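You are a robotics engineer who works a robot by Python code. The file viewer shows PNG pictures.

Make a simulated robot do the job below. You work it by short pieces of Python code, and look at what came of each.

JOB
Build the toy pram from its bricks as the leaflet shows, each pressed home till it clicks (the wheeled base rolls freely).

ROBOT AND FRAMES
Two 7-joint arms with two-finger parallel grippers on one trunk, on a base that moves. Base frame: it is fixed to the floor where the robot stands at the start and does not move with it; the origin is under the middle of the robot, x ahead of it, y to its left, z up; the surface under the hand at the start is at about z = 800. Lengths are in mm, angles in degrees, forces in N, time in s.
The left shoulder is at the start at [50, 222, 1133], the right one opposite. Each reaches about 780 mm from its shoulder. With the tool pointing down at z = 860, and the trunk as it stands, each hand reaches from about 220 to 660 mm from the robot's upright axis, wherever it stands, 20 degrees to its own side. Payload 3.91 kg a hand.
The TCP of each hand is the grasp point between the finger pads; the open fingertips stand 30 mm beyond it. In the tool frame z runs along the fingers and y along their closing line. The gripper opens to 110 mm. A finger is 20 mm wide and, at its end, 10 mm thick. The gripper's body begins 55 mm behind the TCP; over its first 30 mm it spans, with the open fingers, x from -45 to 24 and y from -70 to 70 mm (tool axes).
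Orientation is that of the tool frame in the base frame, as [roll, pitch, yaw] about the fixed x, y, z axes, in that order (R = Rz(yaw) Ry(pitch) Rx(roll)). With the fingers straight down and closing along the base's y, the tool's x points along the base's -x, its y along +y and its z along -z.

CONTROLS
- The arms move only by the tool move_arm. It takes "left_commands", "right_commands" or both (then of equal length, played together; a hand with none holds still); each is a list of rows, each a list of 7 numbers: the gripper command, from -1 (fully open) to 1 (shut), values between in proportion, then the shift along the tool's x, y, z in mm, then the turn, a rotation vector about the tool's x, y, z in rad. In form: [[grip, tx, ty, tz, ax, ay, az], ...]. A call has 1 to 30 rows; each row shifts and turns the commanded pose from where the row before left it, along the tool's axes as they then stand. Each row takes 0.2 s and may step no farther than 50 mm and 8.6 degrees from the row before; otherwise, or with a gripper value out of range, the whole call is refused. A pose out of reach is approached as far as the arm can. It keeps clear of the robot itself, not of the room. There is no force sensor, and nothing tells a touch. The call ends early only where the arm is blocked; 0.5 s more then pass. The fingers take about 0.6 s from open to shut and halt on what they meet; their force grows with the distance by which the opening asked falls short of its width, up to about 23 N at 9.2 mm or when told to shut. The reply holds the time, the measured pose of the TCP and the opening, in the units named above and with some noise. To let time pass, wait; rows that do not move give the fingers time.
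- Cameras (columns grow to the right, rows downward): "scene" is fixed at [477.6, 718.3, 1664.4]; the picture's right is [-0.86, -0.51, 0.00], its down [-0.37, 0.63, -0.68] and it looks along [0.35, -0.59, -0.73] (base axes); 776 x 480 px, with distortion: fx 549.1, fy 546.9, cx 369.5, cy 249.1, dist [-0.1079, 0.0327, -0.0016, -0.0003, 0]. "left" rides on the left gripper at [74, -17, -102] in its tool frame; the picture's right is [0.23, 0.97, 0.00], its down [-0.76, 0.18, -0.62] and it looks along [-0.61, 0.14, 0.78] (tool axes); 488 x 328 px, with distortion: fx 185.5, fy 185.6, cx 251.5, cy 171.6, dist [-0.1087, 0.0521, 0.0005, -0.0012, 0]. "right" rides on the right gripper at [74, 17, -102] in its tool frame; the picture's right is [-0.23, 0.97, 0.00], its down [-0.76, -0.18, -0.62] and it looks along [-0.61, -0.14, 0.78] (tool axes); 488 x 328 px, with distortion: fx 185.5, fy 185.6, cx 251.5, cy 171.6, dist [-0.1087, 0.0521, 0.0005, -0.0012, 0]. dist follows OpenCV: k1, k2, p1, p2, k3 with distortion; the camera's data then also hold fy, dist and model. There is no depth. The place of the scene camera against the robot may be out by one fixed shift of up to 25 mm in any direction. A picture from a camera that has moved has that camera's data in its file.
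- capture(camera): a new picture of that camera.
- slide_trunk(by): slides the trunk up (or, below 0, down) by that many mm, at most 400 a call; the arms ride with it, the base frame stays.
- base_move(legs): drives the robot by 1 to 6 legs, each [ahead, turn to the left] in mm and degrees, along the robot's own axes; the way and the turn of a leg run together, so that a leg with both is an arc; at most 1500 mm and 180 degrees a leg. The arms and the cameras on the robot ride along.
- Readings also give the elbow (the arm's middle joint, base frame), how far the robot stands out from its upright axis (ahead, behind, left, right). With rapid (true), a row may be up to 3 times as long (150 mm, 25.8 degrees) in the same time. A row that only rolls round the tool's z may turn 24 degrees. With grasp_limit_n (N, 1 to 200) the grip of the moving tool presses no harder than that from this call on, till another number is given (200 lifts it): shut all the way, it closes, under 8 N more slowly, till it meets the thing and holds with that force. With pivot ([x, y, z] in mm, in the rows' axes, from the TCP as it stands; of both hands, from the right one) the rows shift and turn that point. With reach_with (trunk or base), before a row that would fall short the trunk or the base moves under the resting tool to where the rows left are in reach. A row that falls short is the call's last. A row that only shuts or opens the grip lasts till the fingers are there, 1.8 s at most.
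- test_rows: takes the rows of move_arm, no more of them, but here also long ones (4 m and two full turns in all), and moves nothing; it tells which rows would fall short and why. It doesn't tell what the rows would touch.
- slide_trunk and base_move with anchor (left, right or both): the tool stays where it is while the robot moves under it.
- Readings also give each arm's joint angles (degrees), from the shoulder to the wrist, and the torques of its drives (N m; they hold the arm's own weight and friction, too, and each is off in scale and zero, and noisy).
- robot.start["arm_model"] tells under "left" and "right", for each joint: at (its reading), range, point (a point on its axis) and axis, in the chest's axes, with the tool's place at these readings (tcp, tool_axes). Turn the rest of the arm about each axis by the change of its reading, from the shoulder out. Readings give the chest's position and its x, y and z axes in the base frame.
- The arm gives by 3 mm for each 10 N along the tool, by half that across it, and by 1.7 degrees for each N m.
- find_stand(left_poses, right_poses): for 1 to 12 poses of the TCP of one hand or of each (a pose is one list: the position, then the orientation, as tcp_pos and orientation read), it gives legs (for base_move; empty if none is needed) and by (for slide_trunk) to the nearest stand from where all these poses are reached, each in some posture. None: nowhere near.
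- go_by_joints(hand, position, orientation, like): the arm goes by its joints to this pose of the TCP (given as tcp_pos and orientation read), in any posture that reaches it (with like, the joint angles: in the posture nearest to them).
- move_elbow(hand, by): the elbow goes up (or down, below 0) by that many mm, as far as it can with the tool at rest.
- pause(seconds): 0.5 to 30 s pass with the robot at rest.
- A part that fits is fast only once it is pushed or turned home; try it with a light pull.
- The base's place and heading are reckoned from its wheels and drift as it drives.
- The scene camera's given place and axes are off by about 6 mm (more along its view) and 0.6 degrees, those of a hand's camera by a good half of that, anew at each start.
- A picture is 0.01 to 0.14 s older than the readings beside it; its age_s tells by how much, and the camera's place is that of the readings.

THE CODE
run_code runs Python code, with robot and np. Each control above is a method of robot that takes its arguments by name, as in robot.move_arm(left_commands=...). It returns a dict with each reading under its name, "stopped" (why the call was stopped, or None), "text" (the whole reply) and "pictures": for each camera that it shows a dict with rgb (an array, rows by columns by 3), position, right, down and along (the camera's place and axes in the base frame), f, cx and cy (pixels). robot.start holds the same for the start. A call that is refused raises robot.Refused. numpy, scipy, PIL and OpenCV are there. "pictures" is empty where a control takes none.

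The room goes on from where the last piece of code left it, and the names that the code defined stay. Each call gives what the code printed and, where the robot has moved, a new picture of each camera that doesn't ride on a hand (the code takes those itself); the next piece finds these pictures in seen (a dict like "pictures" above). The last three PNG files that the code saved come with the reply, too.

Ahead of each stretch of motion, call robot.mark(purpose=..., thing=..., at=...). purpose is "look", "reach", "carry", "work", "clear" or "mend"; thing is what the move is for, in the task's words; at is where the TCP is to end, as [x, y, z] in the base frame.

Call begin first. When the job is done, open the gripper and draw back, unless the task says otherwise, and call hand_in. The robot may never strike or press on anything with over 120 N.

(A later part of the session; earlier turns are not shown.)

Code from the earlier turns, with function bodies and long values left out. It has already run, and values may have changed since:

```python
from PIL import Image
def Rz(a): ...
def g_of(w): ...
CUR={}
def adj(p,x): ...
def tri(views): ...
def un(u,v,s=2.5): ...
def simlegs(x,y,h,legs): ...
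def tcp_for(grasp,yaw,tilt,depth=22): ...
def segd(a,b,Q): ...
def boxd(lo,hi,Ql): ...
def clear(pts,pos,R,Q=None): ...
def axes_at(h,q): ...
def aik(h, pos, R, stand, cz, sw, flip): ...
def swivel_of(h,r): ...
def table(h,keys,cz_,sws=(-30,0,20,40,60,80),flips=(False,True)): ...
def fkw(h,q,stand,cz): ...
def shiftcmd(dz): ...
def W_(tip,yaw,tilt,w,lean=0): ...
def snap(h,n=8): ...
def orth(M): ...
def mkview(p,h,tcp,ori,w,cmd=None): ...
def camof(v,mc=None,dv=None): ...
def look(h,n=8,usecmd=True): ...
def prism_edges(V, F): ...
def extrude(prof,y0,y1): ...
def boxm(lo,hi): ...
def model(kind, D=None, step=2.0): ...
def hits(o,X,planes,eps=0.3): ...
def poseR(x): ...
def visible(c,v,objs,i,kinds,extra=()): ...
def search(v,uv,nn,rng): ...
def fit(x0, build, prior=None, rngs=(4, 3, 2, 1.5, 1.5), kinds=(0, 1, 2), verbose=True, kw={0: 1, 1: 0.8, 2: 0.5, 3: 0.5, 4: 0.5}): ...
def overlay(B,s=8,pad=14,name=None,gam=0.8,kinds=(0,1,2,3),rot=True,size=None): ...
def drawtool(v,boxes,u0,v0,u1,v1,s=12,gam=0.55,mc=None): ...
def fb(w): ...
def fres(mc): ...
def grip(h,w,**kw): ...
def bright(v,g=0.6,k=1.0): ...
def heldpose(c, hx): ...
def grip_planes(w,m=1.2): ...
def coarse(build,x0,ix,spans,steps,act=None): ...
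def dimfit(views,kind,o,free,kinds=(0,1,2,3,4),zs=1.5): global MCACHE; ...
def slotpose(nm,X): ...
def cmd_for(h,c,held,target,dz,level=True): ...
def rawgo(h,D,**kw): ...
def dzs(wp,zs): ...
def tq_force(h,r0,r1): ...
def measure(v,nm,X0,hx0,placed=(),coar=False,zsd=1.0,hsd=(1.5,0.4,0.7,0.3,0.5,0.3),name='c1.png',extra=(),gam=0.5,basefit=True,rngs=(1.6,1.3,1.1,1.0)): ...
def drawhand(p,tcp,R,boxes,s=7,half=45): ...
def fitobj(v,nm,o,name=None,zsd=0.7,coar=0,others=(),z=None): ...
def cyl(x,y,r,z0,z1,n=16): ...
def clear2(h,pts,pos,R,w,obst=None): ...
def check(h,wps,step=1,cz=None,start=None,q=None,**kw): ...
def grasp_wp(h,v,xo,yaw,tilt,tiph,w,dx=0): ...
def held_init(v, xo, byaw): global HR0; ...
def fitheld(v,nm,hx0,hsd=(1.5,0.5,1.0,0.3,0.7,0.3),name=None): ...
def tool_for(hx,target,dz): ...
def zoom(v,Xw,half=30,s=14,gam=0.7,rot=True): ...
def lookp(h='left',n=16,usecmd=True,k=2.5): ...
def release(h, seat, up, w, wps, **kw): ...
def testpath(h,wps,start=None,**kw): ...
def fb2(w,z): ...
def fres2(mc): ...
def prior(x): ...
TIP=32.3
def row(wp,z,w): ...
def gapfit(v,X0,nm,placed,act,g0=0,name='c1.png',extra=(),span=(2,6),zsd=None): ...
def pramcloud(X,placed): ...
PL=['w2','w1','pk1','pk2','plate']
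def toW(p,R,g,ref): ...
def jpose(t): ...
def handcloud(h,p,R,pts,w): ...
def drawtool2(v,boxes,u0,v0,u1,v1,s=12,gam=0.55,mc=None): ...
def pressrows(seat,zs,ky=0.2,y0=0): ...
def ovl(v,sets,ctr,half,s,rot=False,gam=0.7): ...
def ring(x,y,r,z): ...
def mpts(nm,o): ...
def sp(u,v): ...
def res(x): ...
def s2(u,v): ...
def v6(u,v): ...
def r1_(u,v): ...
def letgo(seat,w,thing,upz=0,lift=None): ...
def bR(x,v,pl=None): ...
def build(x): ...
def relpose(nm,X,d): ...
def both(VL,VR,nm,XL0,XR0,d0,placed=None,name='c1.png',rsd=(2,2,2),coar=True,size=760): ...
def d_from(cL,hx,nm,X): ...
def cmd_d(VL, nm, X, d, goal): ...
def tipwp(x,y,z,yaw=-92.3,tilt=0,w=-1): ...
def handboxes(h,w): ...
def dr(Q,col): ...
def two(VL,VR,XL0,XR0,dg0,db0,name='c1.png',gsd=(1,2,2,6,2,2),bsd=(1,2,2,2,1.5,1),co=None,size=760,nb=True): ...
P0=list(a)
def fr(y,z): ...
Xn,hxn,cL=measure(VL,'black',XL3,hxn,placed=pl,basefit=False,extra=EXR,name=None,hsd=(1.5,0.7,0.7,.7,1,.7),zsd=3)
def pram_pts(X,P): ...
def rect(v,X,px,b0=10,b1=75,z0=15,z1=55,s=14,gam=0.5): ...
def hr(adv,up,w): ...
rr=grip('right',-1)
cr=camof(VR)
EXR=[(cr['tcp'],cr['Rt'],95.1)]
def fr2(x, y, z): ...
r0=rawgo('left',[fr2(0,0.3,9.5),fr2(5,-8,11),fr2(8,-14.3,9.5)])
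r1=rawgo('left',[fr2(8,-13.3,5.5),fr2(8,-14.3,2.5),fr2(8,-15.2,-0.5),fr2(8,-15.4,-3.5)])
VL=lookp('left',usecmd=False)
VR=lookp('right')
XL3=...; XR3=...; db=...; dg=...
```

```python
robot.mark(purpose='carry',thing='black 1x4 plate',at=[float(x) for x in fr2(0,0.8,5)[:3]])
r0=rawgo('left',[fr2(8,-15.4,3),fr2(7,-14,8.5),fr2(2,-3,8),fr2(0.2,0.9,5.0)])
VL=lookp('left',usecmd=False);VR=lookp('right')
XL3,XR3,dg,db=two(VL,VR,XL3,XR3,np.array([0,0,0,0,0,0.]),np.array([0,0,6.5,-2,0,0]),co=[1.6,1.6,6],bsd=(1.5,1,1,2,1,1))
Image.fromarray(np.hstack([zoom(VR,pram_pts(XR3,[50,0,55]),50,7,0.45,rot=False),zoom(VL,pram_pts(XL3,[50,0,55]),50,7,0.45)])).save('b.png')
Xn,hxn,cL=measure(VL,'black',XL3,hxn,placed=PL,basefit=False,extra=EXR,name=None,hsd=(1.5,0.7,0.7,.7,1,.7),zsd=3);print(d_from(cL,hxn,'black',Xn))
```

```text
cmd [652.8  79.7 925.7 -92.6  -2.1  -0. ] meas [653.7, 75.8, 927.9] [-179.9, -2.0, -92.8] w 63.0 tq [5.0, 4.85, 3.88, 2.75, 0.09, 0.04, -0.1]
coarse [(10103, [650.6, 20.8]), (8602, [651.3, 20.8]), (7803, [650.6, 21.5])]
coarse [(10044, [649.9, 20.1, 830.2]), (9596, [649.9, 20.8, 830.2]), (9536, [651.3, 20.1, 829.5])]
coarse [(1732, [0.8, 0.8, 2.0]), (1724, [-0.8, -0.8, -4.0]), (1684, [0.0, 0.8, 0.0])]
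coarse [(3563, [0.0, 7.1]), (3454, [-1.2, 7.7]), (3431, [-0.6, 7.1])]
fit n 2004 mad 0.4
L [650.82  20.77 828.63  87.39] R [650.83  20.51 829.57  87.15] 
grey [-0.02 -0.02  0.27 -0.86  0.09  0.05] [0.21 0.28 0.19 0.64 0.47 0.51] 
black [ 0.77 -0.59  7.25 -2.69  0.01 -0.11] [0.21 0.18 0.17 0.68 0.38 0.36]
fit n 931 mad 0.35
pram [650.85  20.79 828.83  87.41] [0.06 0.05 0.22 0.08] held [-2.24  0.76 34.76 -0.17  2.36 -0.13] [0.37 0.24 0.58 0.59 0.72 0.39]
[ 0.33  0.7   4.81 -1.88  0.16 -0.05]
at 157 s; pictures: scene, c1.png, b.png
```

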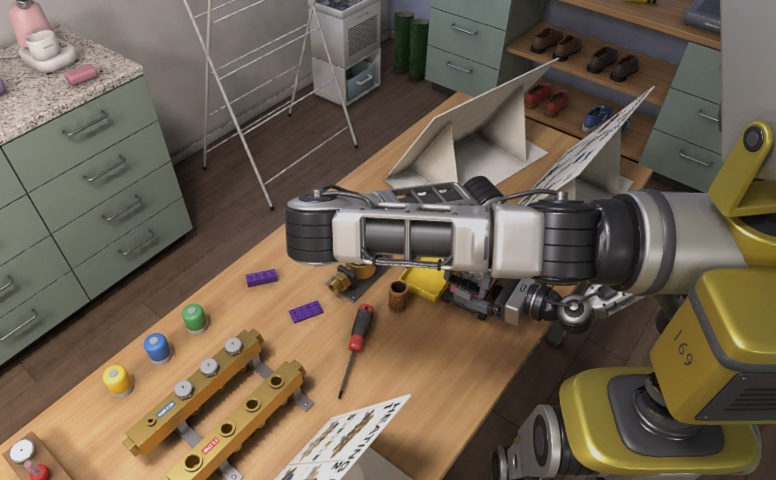

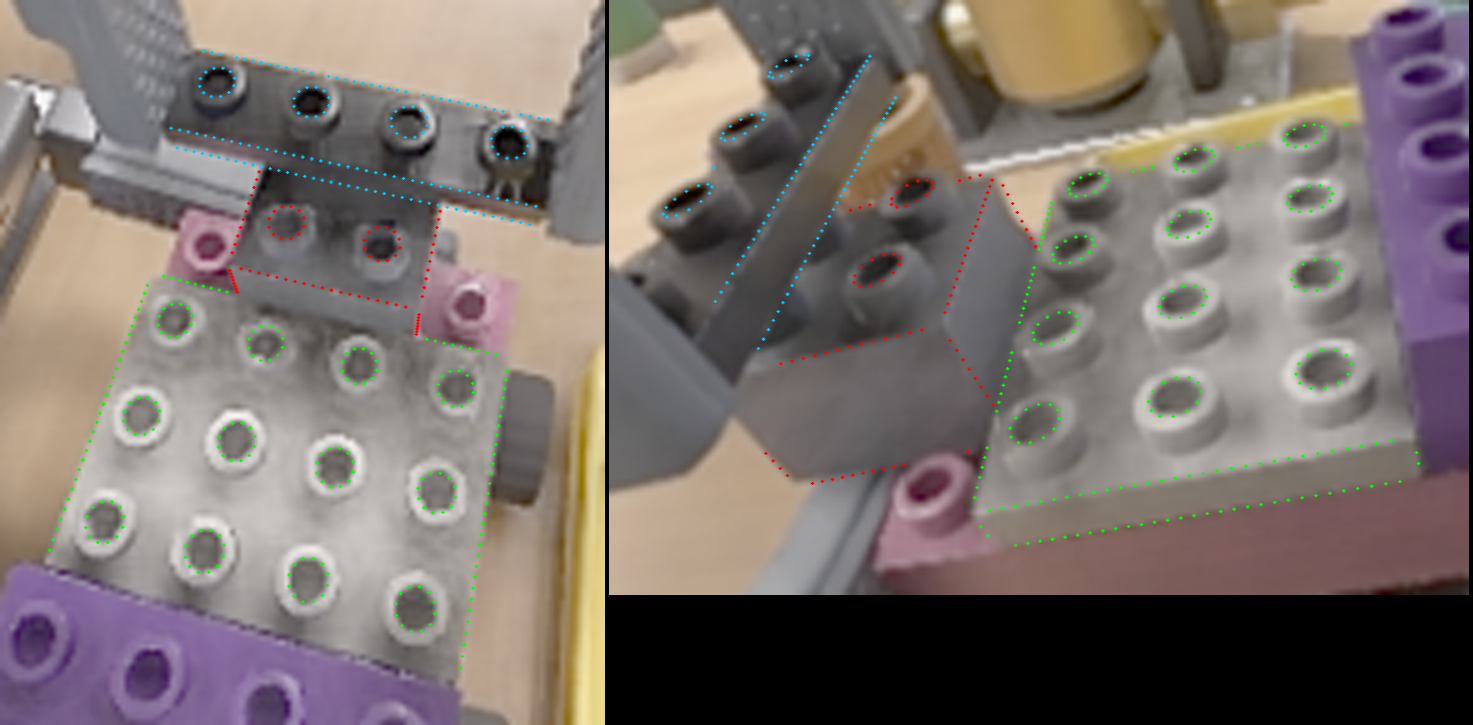

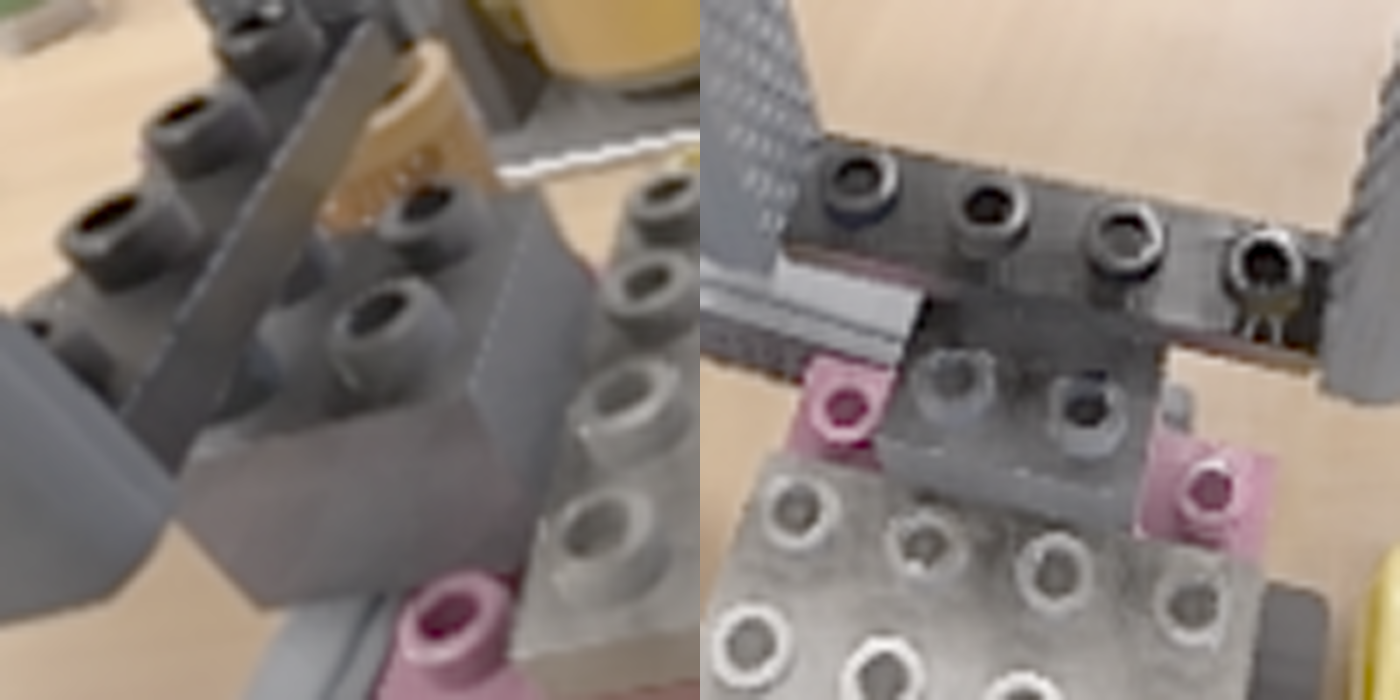

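```python
wp=cmd_d(VL,'black',XL3,np.array([0.6,-0.25,6.5,-2.2,0,0]),[0,0,4.4]);print(np.round(wp,2))
r0=rawgo('left',[wp,wp])
VL=lookp('left',usecmd=False);VR=lookp('right')
XL3,XR3,dg,db=two(VL,VR,XL3,XR3,np.array([0,0,0,0,0,0.]),np.array([0,0,5,0,0,0]),co=[0.8,0.8,2],bsd=(1.5,1,1,2,1,1))
Image.fromarray(np.hstack([zoom(VR,pram_pts(XR3,[50,0,55]),50,7,0.45,rot=False),zoom(VL,pram_pts(XL3,[50,0,55]),50,7,0.45)])).save('b.png')
Xn,hxn,cL=measure(VL,'black',XL3,hxn,placed=PL,basefit=False,extra=EXR,name=None,hsd=(1.5,0.7,0.7,.7,1,.7),zsd=3);print(d_from(cL,hxn,'black',Xn))
```

```text
brick minus slot [ 0.6  -0.25  6.5 ] rot needed [ 2.2  0.  -0. ]
[652.21  78.72 923.54 -92.64   0.06  -0.12   1.  ]
cmd [652.2  78.7 923.5 -92.6   0.1  -0.1] meas [652.7, 75.9, 924.0] [180.0, 0.5, -92.7] w 63.0 tq [5.89, 4.23, 4.63, 2.99, 0.05, 0.11, 0.04]
coarse [(10178, [650.2, 21.8]), (7900, [649.5, 21.8]), (7024, [650.2, 22.5])]
coarse [(10159, [650.1, 20.1, 830.3]), (10041, [650.8, 20.1, 829.6]), (9874, [650.1, 20.8, 830.3])]
coarse [(1919, [0.0, 0.0, 0.0]), (1901, [0.8, 0.0, 2.0]), (1768, [-0.8, 0.0, -2.0])]
coarse [(3468, [0.0, 4.4]), (3460, [-0.6, 5.0]), (3139, [0.0, 5.0])]
fit n 2002 mad 0.4
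L [650.06  21.77 828.05  87.36] R [650.8   20.49 829.59  87.06] 
grey [ 0.   -0.06  0.31 -0.96 -0.19  0.03] [0.26 0.31 0.23 0.76 0.61 0.49] 
black [-0.47 -0.14  5.02 -0.03  0.14  0.08] [0.22 0.19 0.17 0.6  0.39 0.38]
fit n 919 mad 0.34
pram [650.09  21.78 828.23  87.38] [0.05 0.06 0.21 0.09] held [-2.24  0.76 34.67 -0.14  2.37 -0.21] [0.37 0.25 0.58 0.6  0.73 0.39]
[-0.85  1.17  2.75  0.68  0.1   0.09]
at 158 s; pictures: scene, c1.png, b.png
```

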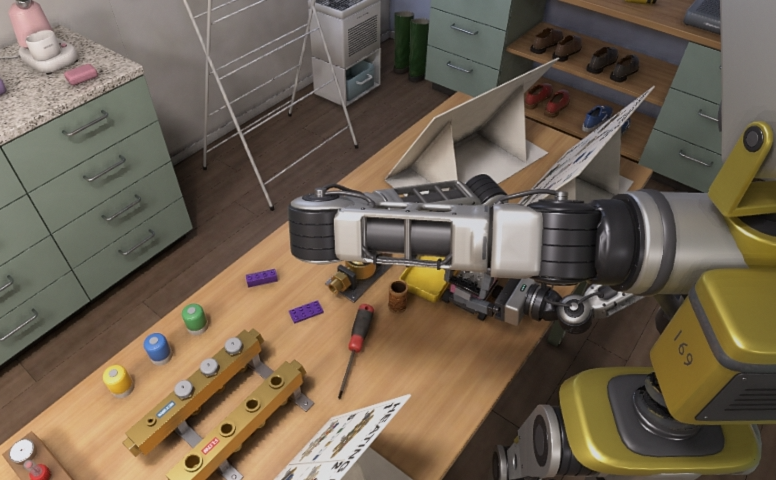

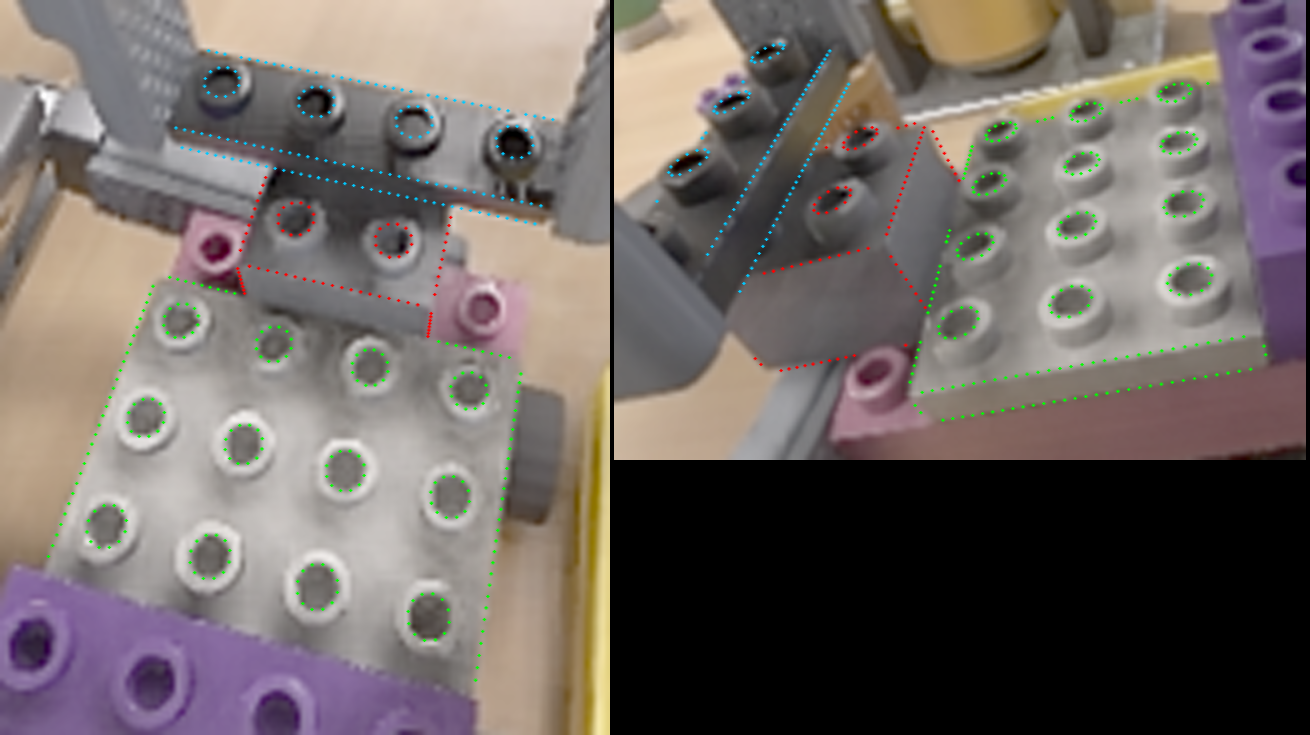

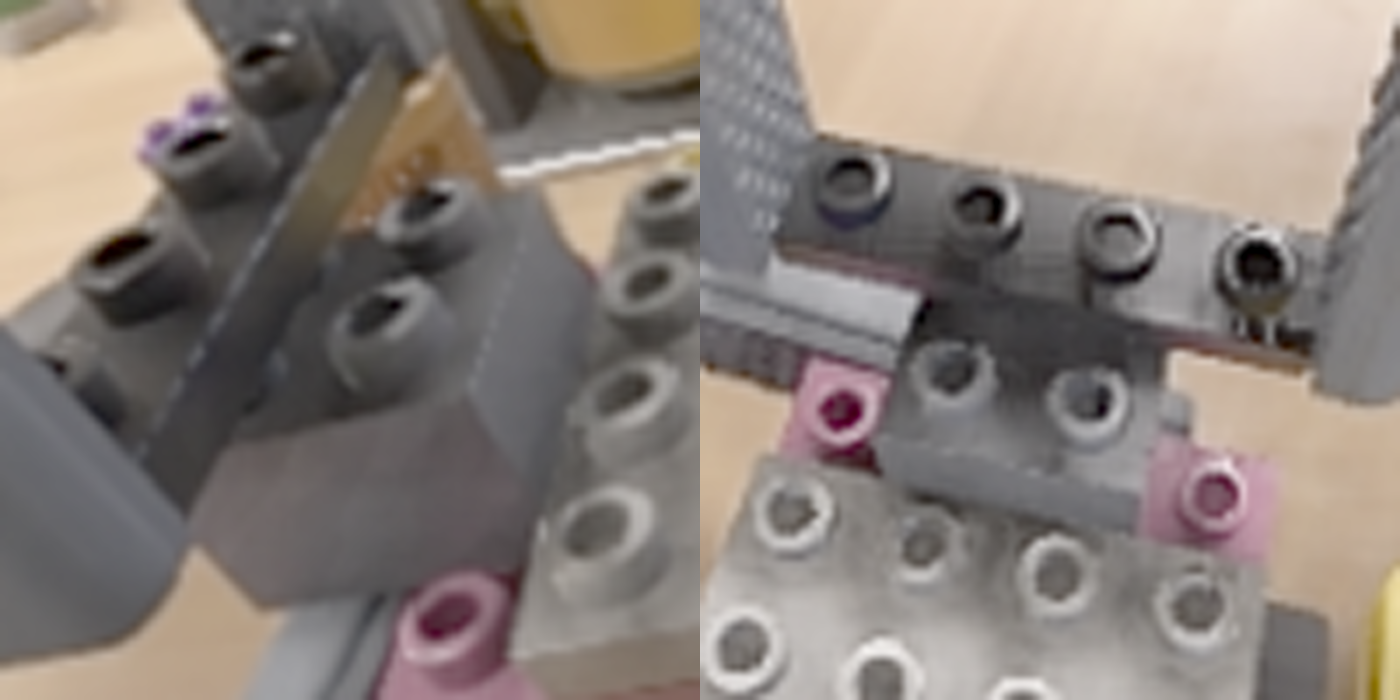

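```python
seat=list(CUR['left']);seat[0]+=0.55;seat[1]+=0.1;seat[2]-=4.4
robot.mark(purpose='work',thing='black 1x4 plate (press home)',at=[float(x) for x in seat[:3]])
r1=rawgo('left',pressrows(seat,[3,1,-1.5],ky=0.0))
print('F left',tq_force('left',r0,r1).round(1),'F right',tq_force('right',r0,r1).round(1),r1['right_tcp_pos'],r1['right_orientation'])
VL=lookp('left',usecmd=False);VR=lookp('right')
XL3,XR3,dg,db=two(VL,VR,XL3,XR3,np.array([0,0,0,-1,0,0.]),np.array([0,0,2,0,0,0]),co=[0.8,0.8,4],bsd=(1.5,1,1,2,1,1))
Image.fromarray(np.hstack([zoom(VR,pram_pts(XR3,[50,0,55]),50,7,0.45,rot=False),zoom(VL,pram_pts(XL3,[50,0,55]),50,7,0.45)])).save('b.png')
```

```text
cmd [652.8  78.8 917.6 -92.6   0.1  -0.1] meas [652.8, 76.9, 920.9] [-180.0, 0.3, -92.8] w 63.0 tq [4.17, 3.76, 3.3, 1.73, 0.06, 0.25, 0.04]
F left [ 0.2 -0.5 -8.9] F right [-3.3 -0.3  2.4] [639.7, 20.8, 857.5] [176.3, -79.8, 1.1]
coarse [(9390, [650.2, 21.4]), (8588, [650.9, 21.4]), (6748, [650.2, 20.7])]
coarse [(10215, [650.1, 20.1, 830.3]), (10039, [650.1, 20.8, 830.3]), (9927, [650.8, 20.8, 829.6])]
coarse [(2245, [0.8, 0.0, -1.0]), (2086, [0.0, 0.0, -3.0]), (1812, [-0.8, -0.8, -5.0])]
coarse [(3726, [1.2, 0.2]), (3423, [0.6, 0.8]), (3333, [1.8, -0.4])]
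fit n 1980 mad 0.4
L [650.58  21.19 828.75  87.34] R [650.77  20.57 829.66  87.18] 
grey [ 0.12 -0.38  0.17 -3.41 -0.23 -0.8 ] [0.26 0.38 0.24 0.95 0.57 0.57] 
black [ 0.06  0.59  0.68 -0.64  0.11  0.04] [0.22 0.19 0.18 0.58 0.44 0.4 ]
at 160 s; pictures: scene, c1.png, b.png
```

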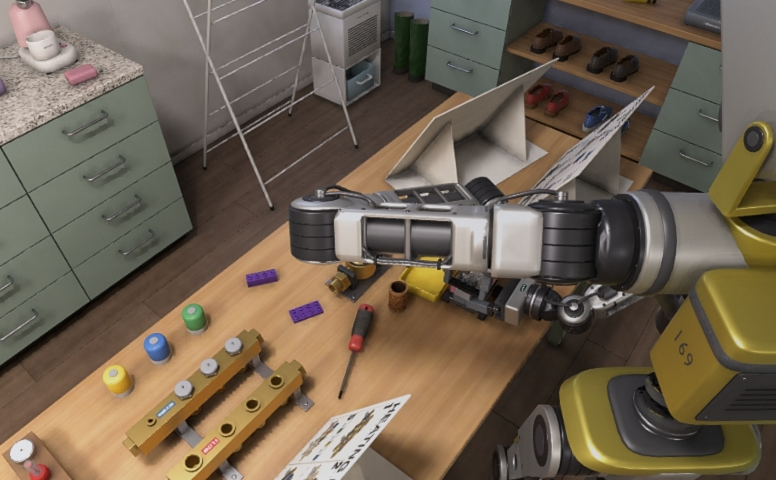

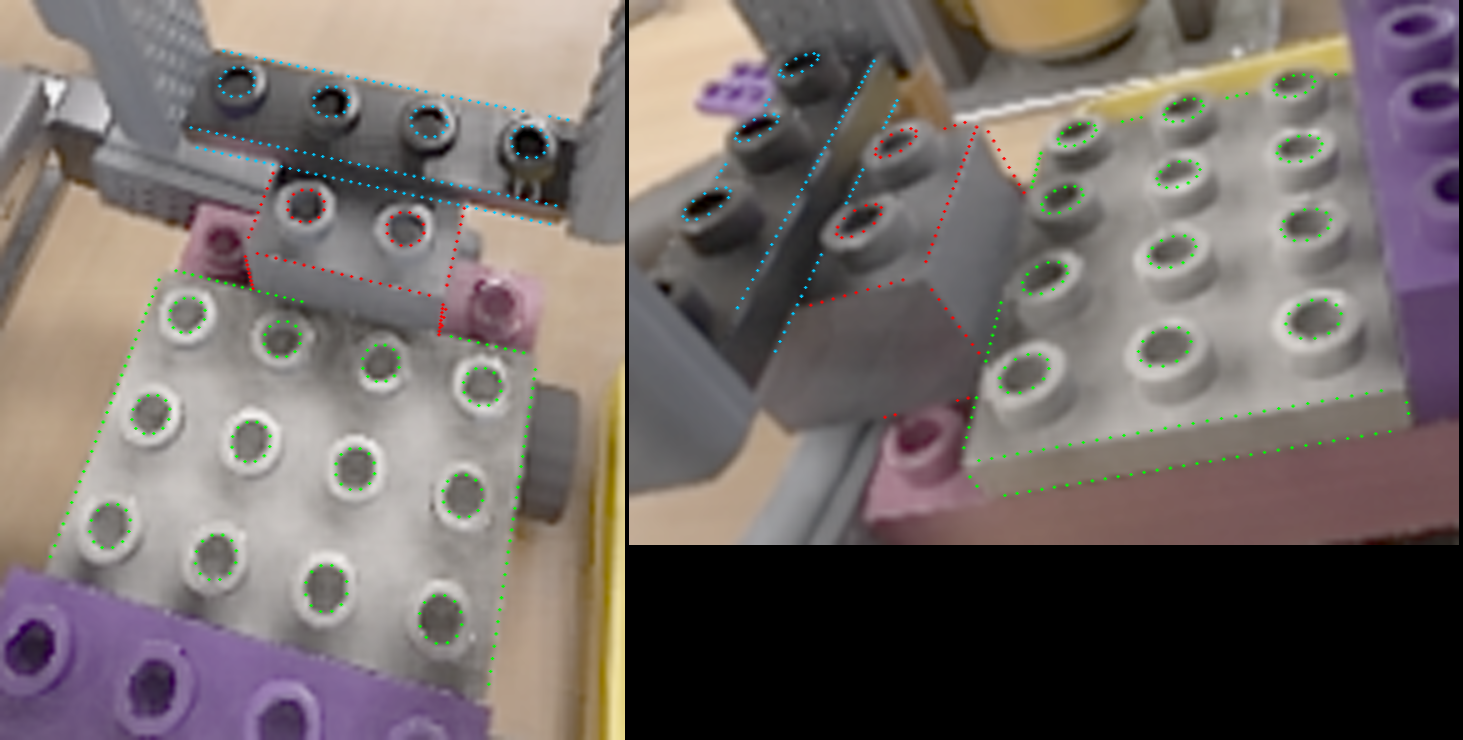

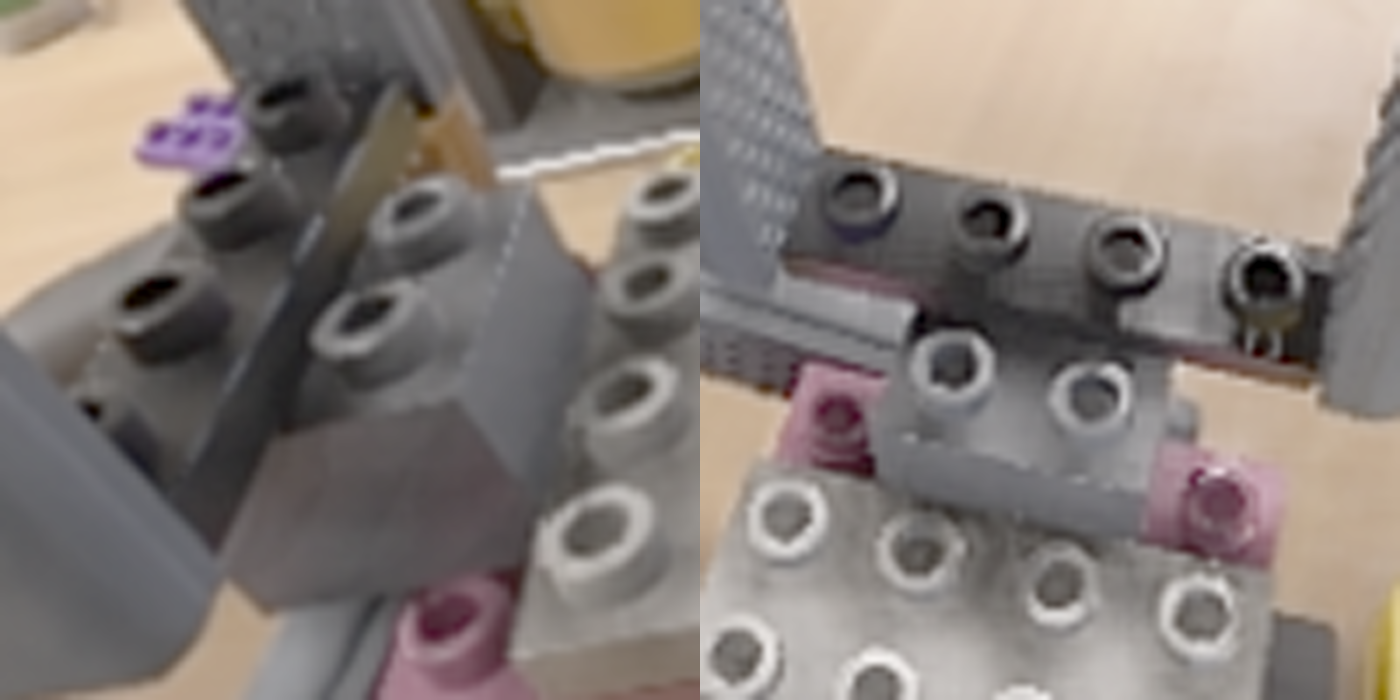

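```python
r2=rawgo('left',pressrows(seat,[-3.5,-5.5,-7.5],ky=-0.45))
print('F left',tq_force('left',r0,r2).round(1),'F right',tq_force('right',r0,r2).round(1),r2['right_tcp_pos'],r2['right_orientation'])
VL=lookp('left',usecmd=False);VR=lookp('right')
XL3,XR3,dg,db=two(VL,VR,XL3,XR3,np.array([0,0,0,-2,0,0.]),np.array([0,0,0,0,0,0]),co=[0.8,0.8,4],bsd=(1.5,1,1,2,1,1))
Image.fromarray(np.hstack([zoom(VR,pram_pts(XR3,[50,0,55]),50,7,0.45,rot=False),zoom(VL,pram_pts(XL3,[50,0,55]),50,7,0.45)])).save('b.png')
```

```text
cmd [652.8  75.4 911.6 -92.6   0.1  -0.1] meas [652.4, 74.2, 918.2] [-179.9, 0.2, -92.9] w 63.6 tq [1.99, 2.41, 1.55, -0.84, -0.67, -0.56, -0.02]
F left [  1.   -5.6 -26.6] F right [-4.8  3.3  3. ] [637.7, 18.3, 858.3] [176.6, -79.8, 0.7]
coarse [(9771, [650.0, 18.0]), (7800, [650.7, 18.0]), (6821, [650.0, 17.3])]
coarse [(10214, [649.4, 18.8, 830.4]), (10043, [650.1, 18.8, 830.4]), (9536, [650.8, 18.8, 829.7])]
coarse [(2253, [0.0, 0.0, -2.0]), (2185, [0.8, 0.0, 0.0]), (2174, [-0.8, 0.0, -4.0])]
coarse [(3732, [0.6, 0.0]), (3597, [0.6, -0.6]), (3584, [0.0, 0.6])]
fit n 1950 mad 0.41
L [649.98  18.14 827.44  87.26] R [650.06  18.8  829.92  87.33] 
grey [ 0.13 -0.28  0.36 -3.13 -0.43 -0.4 ] [0.25 0.36 0.23 0.91 0.51 0.54] 
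black [ 0.12  0.72 -0.   -2.08 -0.85  0.01] [0.23 0.21 0.2  0.64 0.49 0.43]
at 161 s; pictures: scene, c1.png, b.png
```

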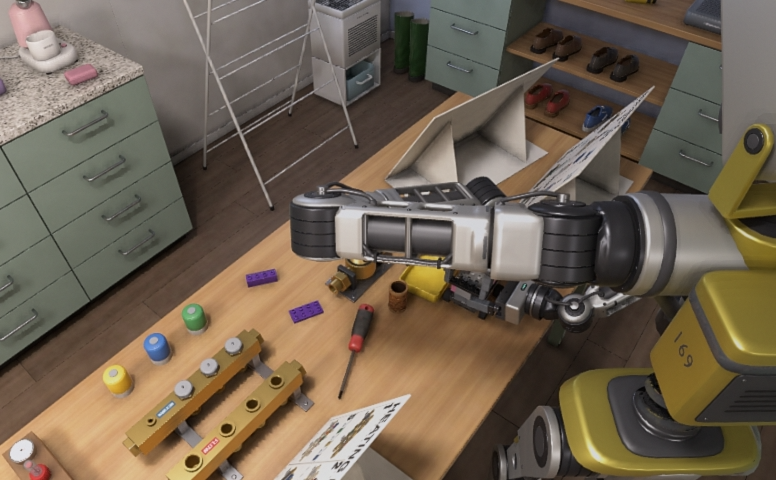

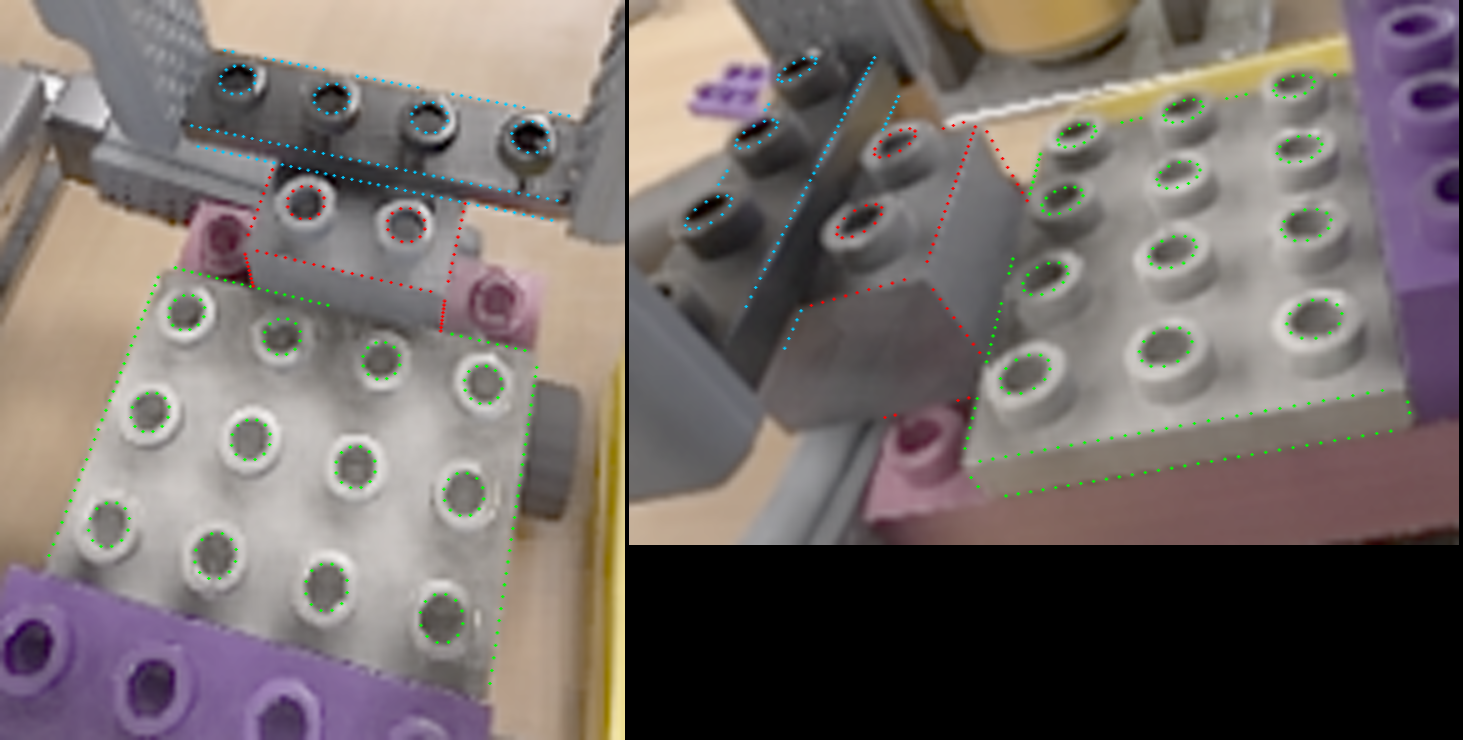

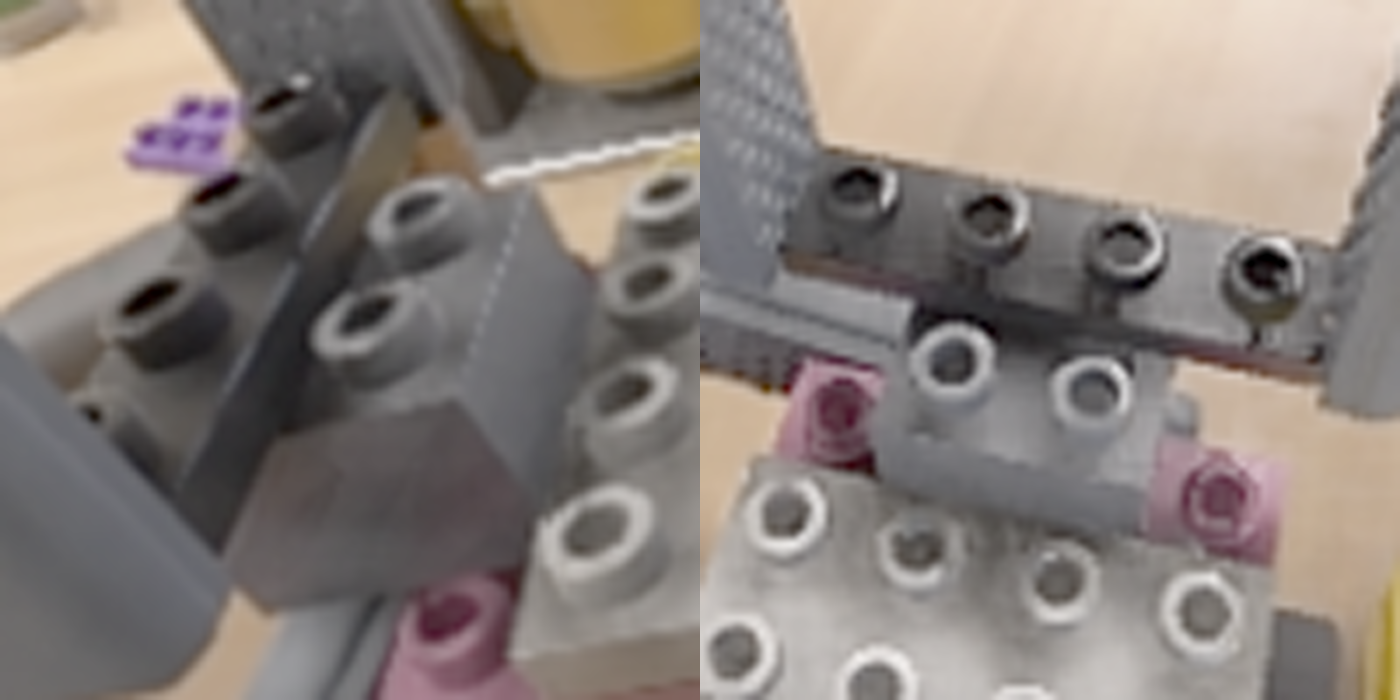

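```python
robot.mark(purpose='clear',thing='black 1x4 plate',at=[652.8,78,935])
a=list(seat);a[1]-=0.5;a[2]-=1.5
b=row(a,a[2],74)
u1=row(a,935.5,74);u1[1]-=1
u2=[652.3,66,938,-92.6,0,0,g_of(30)]
u3=[652.0,58.5,933,-92.6,0,0,1.]
rawgo('left',[a,b,b])
robot.mark(purpose='reach',thing='grey 2x2 brick (press home)',at=[652,58,924])
r0=rawgo('left',[u1,u2,u3,u3,u3])
VL=lookp('left',usecmd=False);VR=lookp('right')
XL3,XR3,dg,db=two(VL,VR,XL3,XR3,np.array([0,0,0,-2,0,0.]),np.array([0,0.5,0,-2,0,0]),co=[0.8,0.8,4],bsd=(1.5,1,1,2,1,1))
Image.fromarray(np.hstack([zoom(VR,pram_pts(XR3,[45,0,55]),50,7,0.45,rot=False),zoom(VL,pram_pts(XL3,[45,0,55]),50,7,0.45)])).save('b.png')
c=camof(VL);tp=(c['tcp']+TIP*c['Rt'][:,2]-XL3[:3])@Rz(XL3[3]);print('tip in pram frame',tp)
```

```text
cmd [652.8  78.3 917.6 -92.6   0.1  -0.1] meas [652.1, 77.0, 917.7] [-179.9, 0.2, -92.8] w 74.2 tq [5.25, 3.49, 4.31, 2.9, 0.05, 0.04, 0.0]
cmd [652.   58.5 933.  -92.6   0.    0. ] meas [651.9, 56.9, 931.7] [-179.7, 0.1, -92.8] w 0.0 tq [6.08, 4.15, 4.43, 2.55, 0.03, -0.02, -0.02]
coarse [(11026, [650.1, 21.2]), (10019, [649.4, 21.2]), (9405, [650.1, 20.5])]
coarse [(9951, [650.1, 19.8, 829.9]), (9626, [650.1, 20.5, 829.9]), (9478, [650.8, 19.8, 829.2])]
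coarse [(858, [0.0, 0.0, -4.0]), (838, [0.0, 0.0, -2.0]), (827, [0.8, 0.0, -2.0])]
coarse [(2389, [0.5, 0.6]), (2366, [-0.1, 0.6]), (2356, [0.5, 0.0])]
fit n 1868 mad 0.45
L [649.84  20.98 827.43  87.81] R [650.96  20.17 829.24  87.27] 
grey [ 0.1   0.31  0.23 -2.9  -0.49 -0.22] [0.35 0.44 0.42 1.19 0.88 0.73] 
black [ 0.23  1.01  0.22 -0.74 -0.43 -0.47] [0.2  0.29 0.29 0.63 0.53 0.48]
tip in pram frame [35.84 -1.28 72.38]
at 163 s; pictures: scene, c1.png, b.png
```

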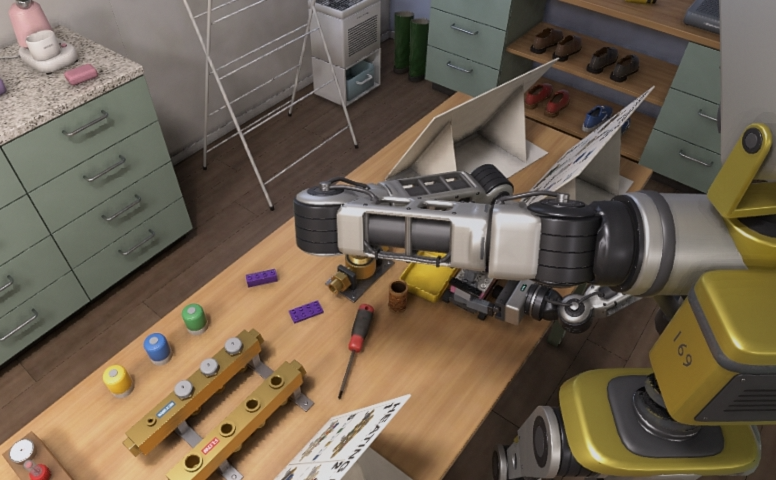

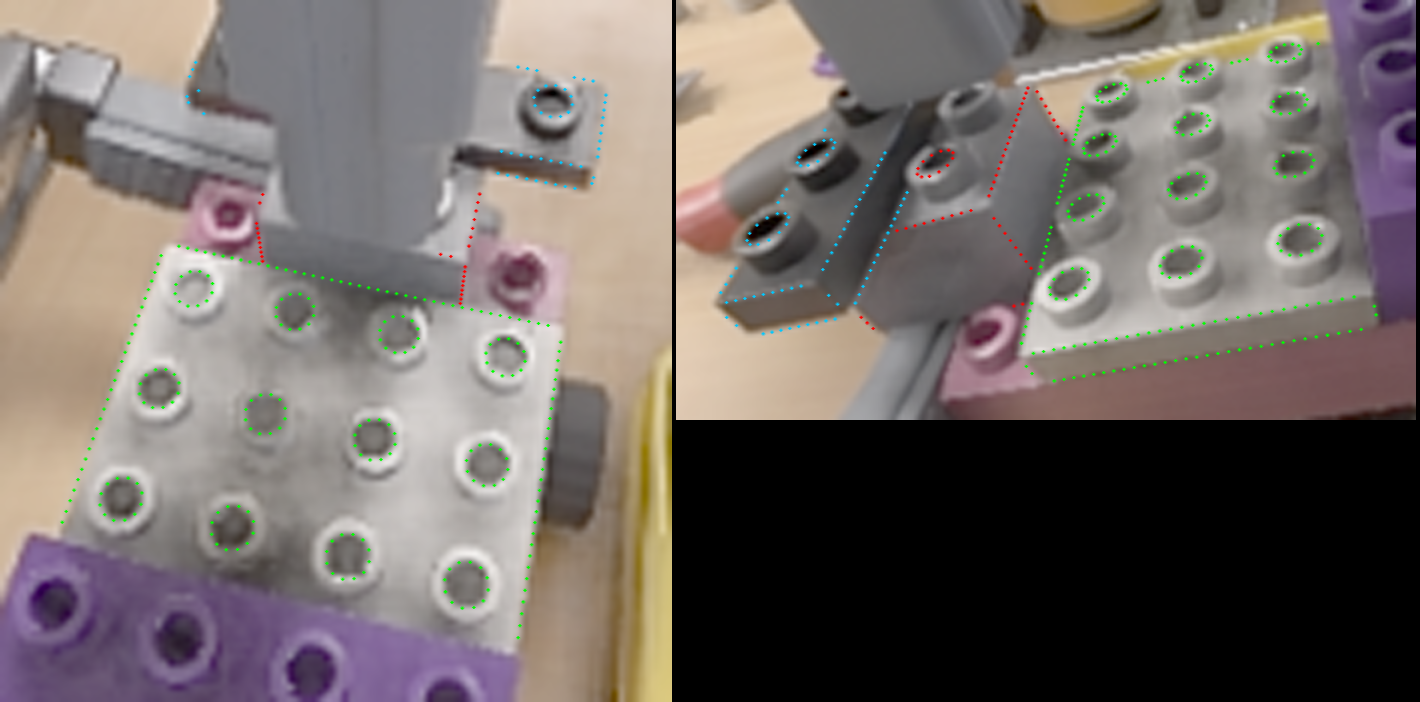

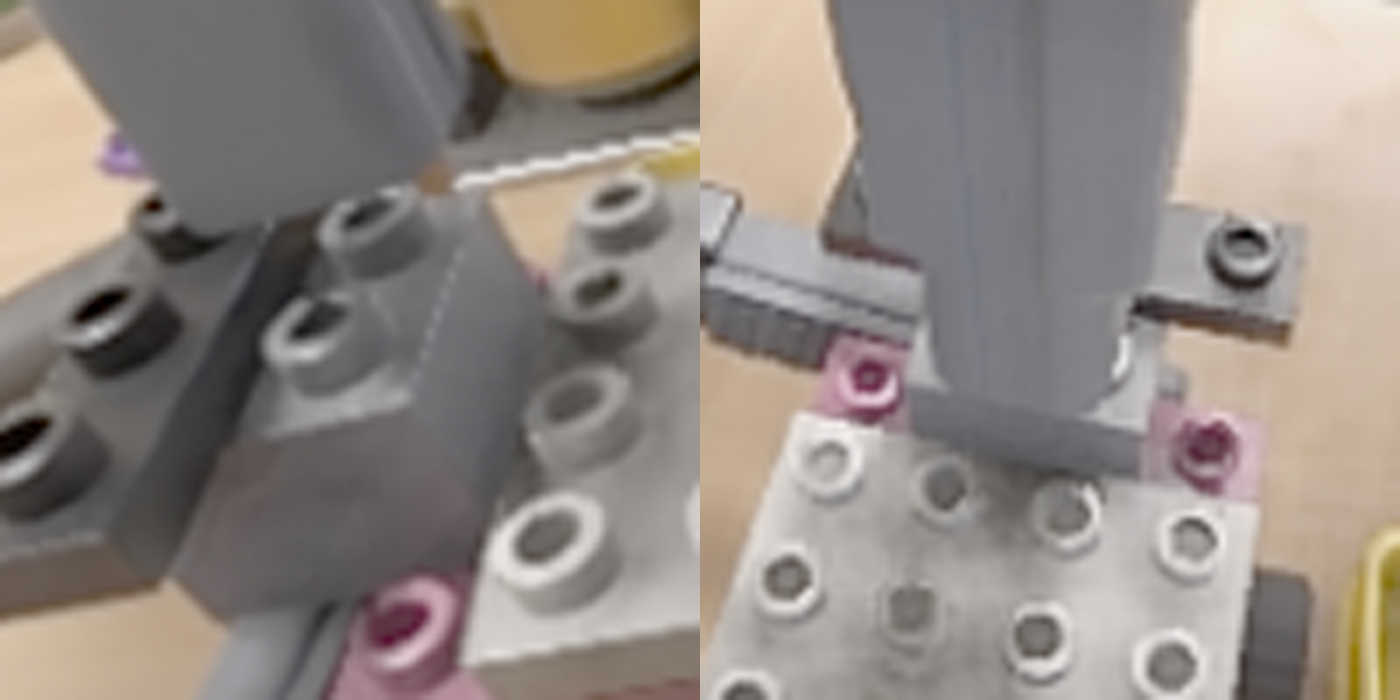

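```python
seat=list(CUR['left']);seat[0]-=1.2;seat[1]-=1.2;seat[2]-=9.0
robot.mark(purpose='work',thing='grey 2x2 brick (press home)',at=[float(x) for x in seat[:3]])
r1=rawgo('left',pressrows(seat,[3,-1.5,-6,-10],ky=0.08))
print('F left',tq_force('left',r0,r1).round(1),'F right',tq_force('right',r0,r1).round(1),r1['right_tcp_pos'],r1['right_orientation'])
VL=lookp('left',usecmd=False);VR=lookp('right')
XL3,XR3,dg,db=two(VL,VR,XL3,XR3,np.array([0,0,0,-1,0,0.]),np.array([0,0.3,0,-1,0,0]),co=[0.8,0.8,4],bsd=(1.5,1,1,2,1,1))
Image.fromarray(np.hstack([zoom(VR,pram_pts(XR3,[45,0,55]),50,7,0.45,rot=False),zoom(VL,pram_pts(XL3,[45,0,55]),50,7,0.45)])).save('b.png')
```

```text
cmd [650.8  58.1 914.  -92.6   0.    0. ] meas [650.7, 54.9, 922.5] [-179.5, -0.1, -93.0] w 0.0 tq [-0.15, 2.84, -1.16, 0.08, 0.03, -0.54, -0.06]
F left [ -1.9  -1.  -27.5] F right [-1.7  2.2  0.6] [640.2, 21.0, 857.4] [176.8, -79.9, 0.9]
coarse [(10778, [649.9, 21.3]), (9008, [649.9, 20.6]), (8552, [650.6, 21.3])]
coarse [(9987, [651.0, 20.5, 829.9]), (9386, [650.3, 20.5, 829.9]), (9322, [651.0, 19.8, 829.9])]
coarse [(530, [0.8, 0.0, 3.0]), (529, [0.8, -0.8, 1.0]), (521, [0.0, -0.8, -1.0])]
coarse [(2587, [0.3, 0.0]), (2230, [0.9, -0.6]), (2216, [-0.3, 0.0])]
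fit n 1790 mad 0.43
L [650.13  20.89 828.22  87.59] R [651.03  20.36 829.52  87.49] 
grey [ 0.17  0.07  0.1  -0.89 -0.83 -0.53] [0.41 0.53 0.52 1.39 1.14 0.81] 
black [ 0.07  0.59  0.15  0.22 -0.17 -0.13] [0.2  0.31 0.29 0.61 0.5  0.45]
at 164 s; pictures: scene, c1.png, b.png
```

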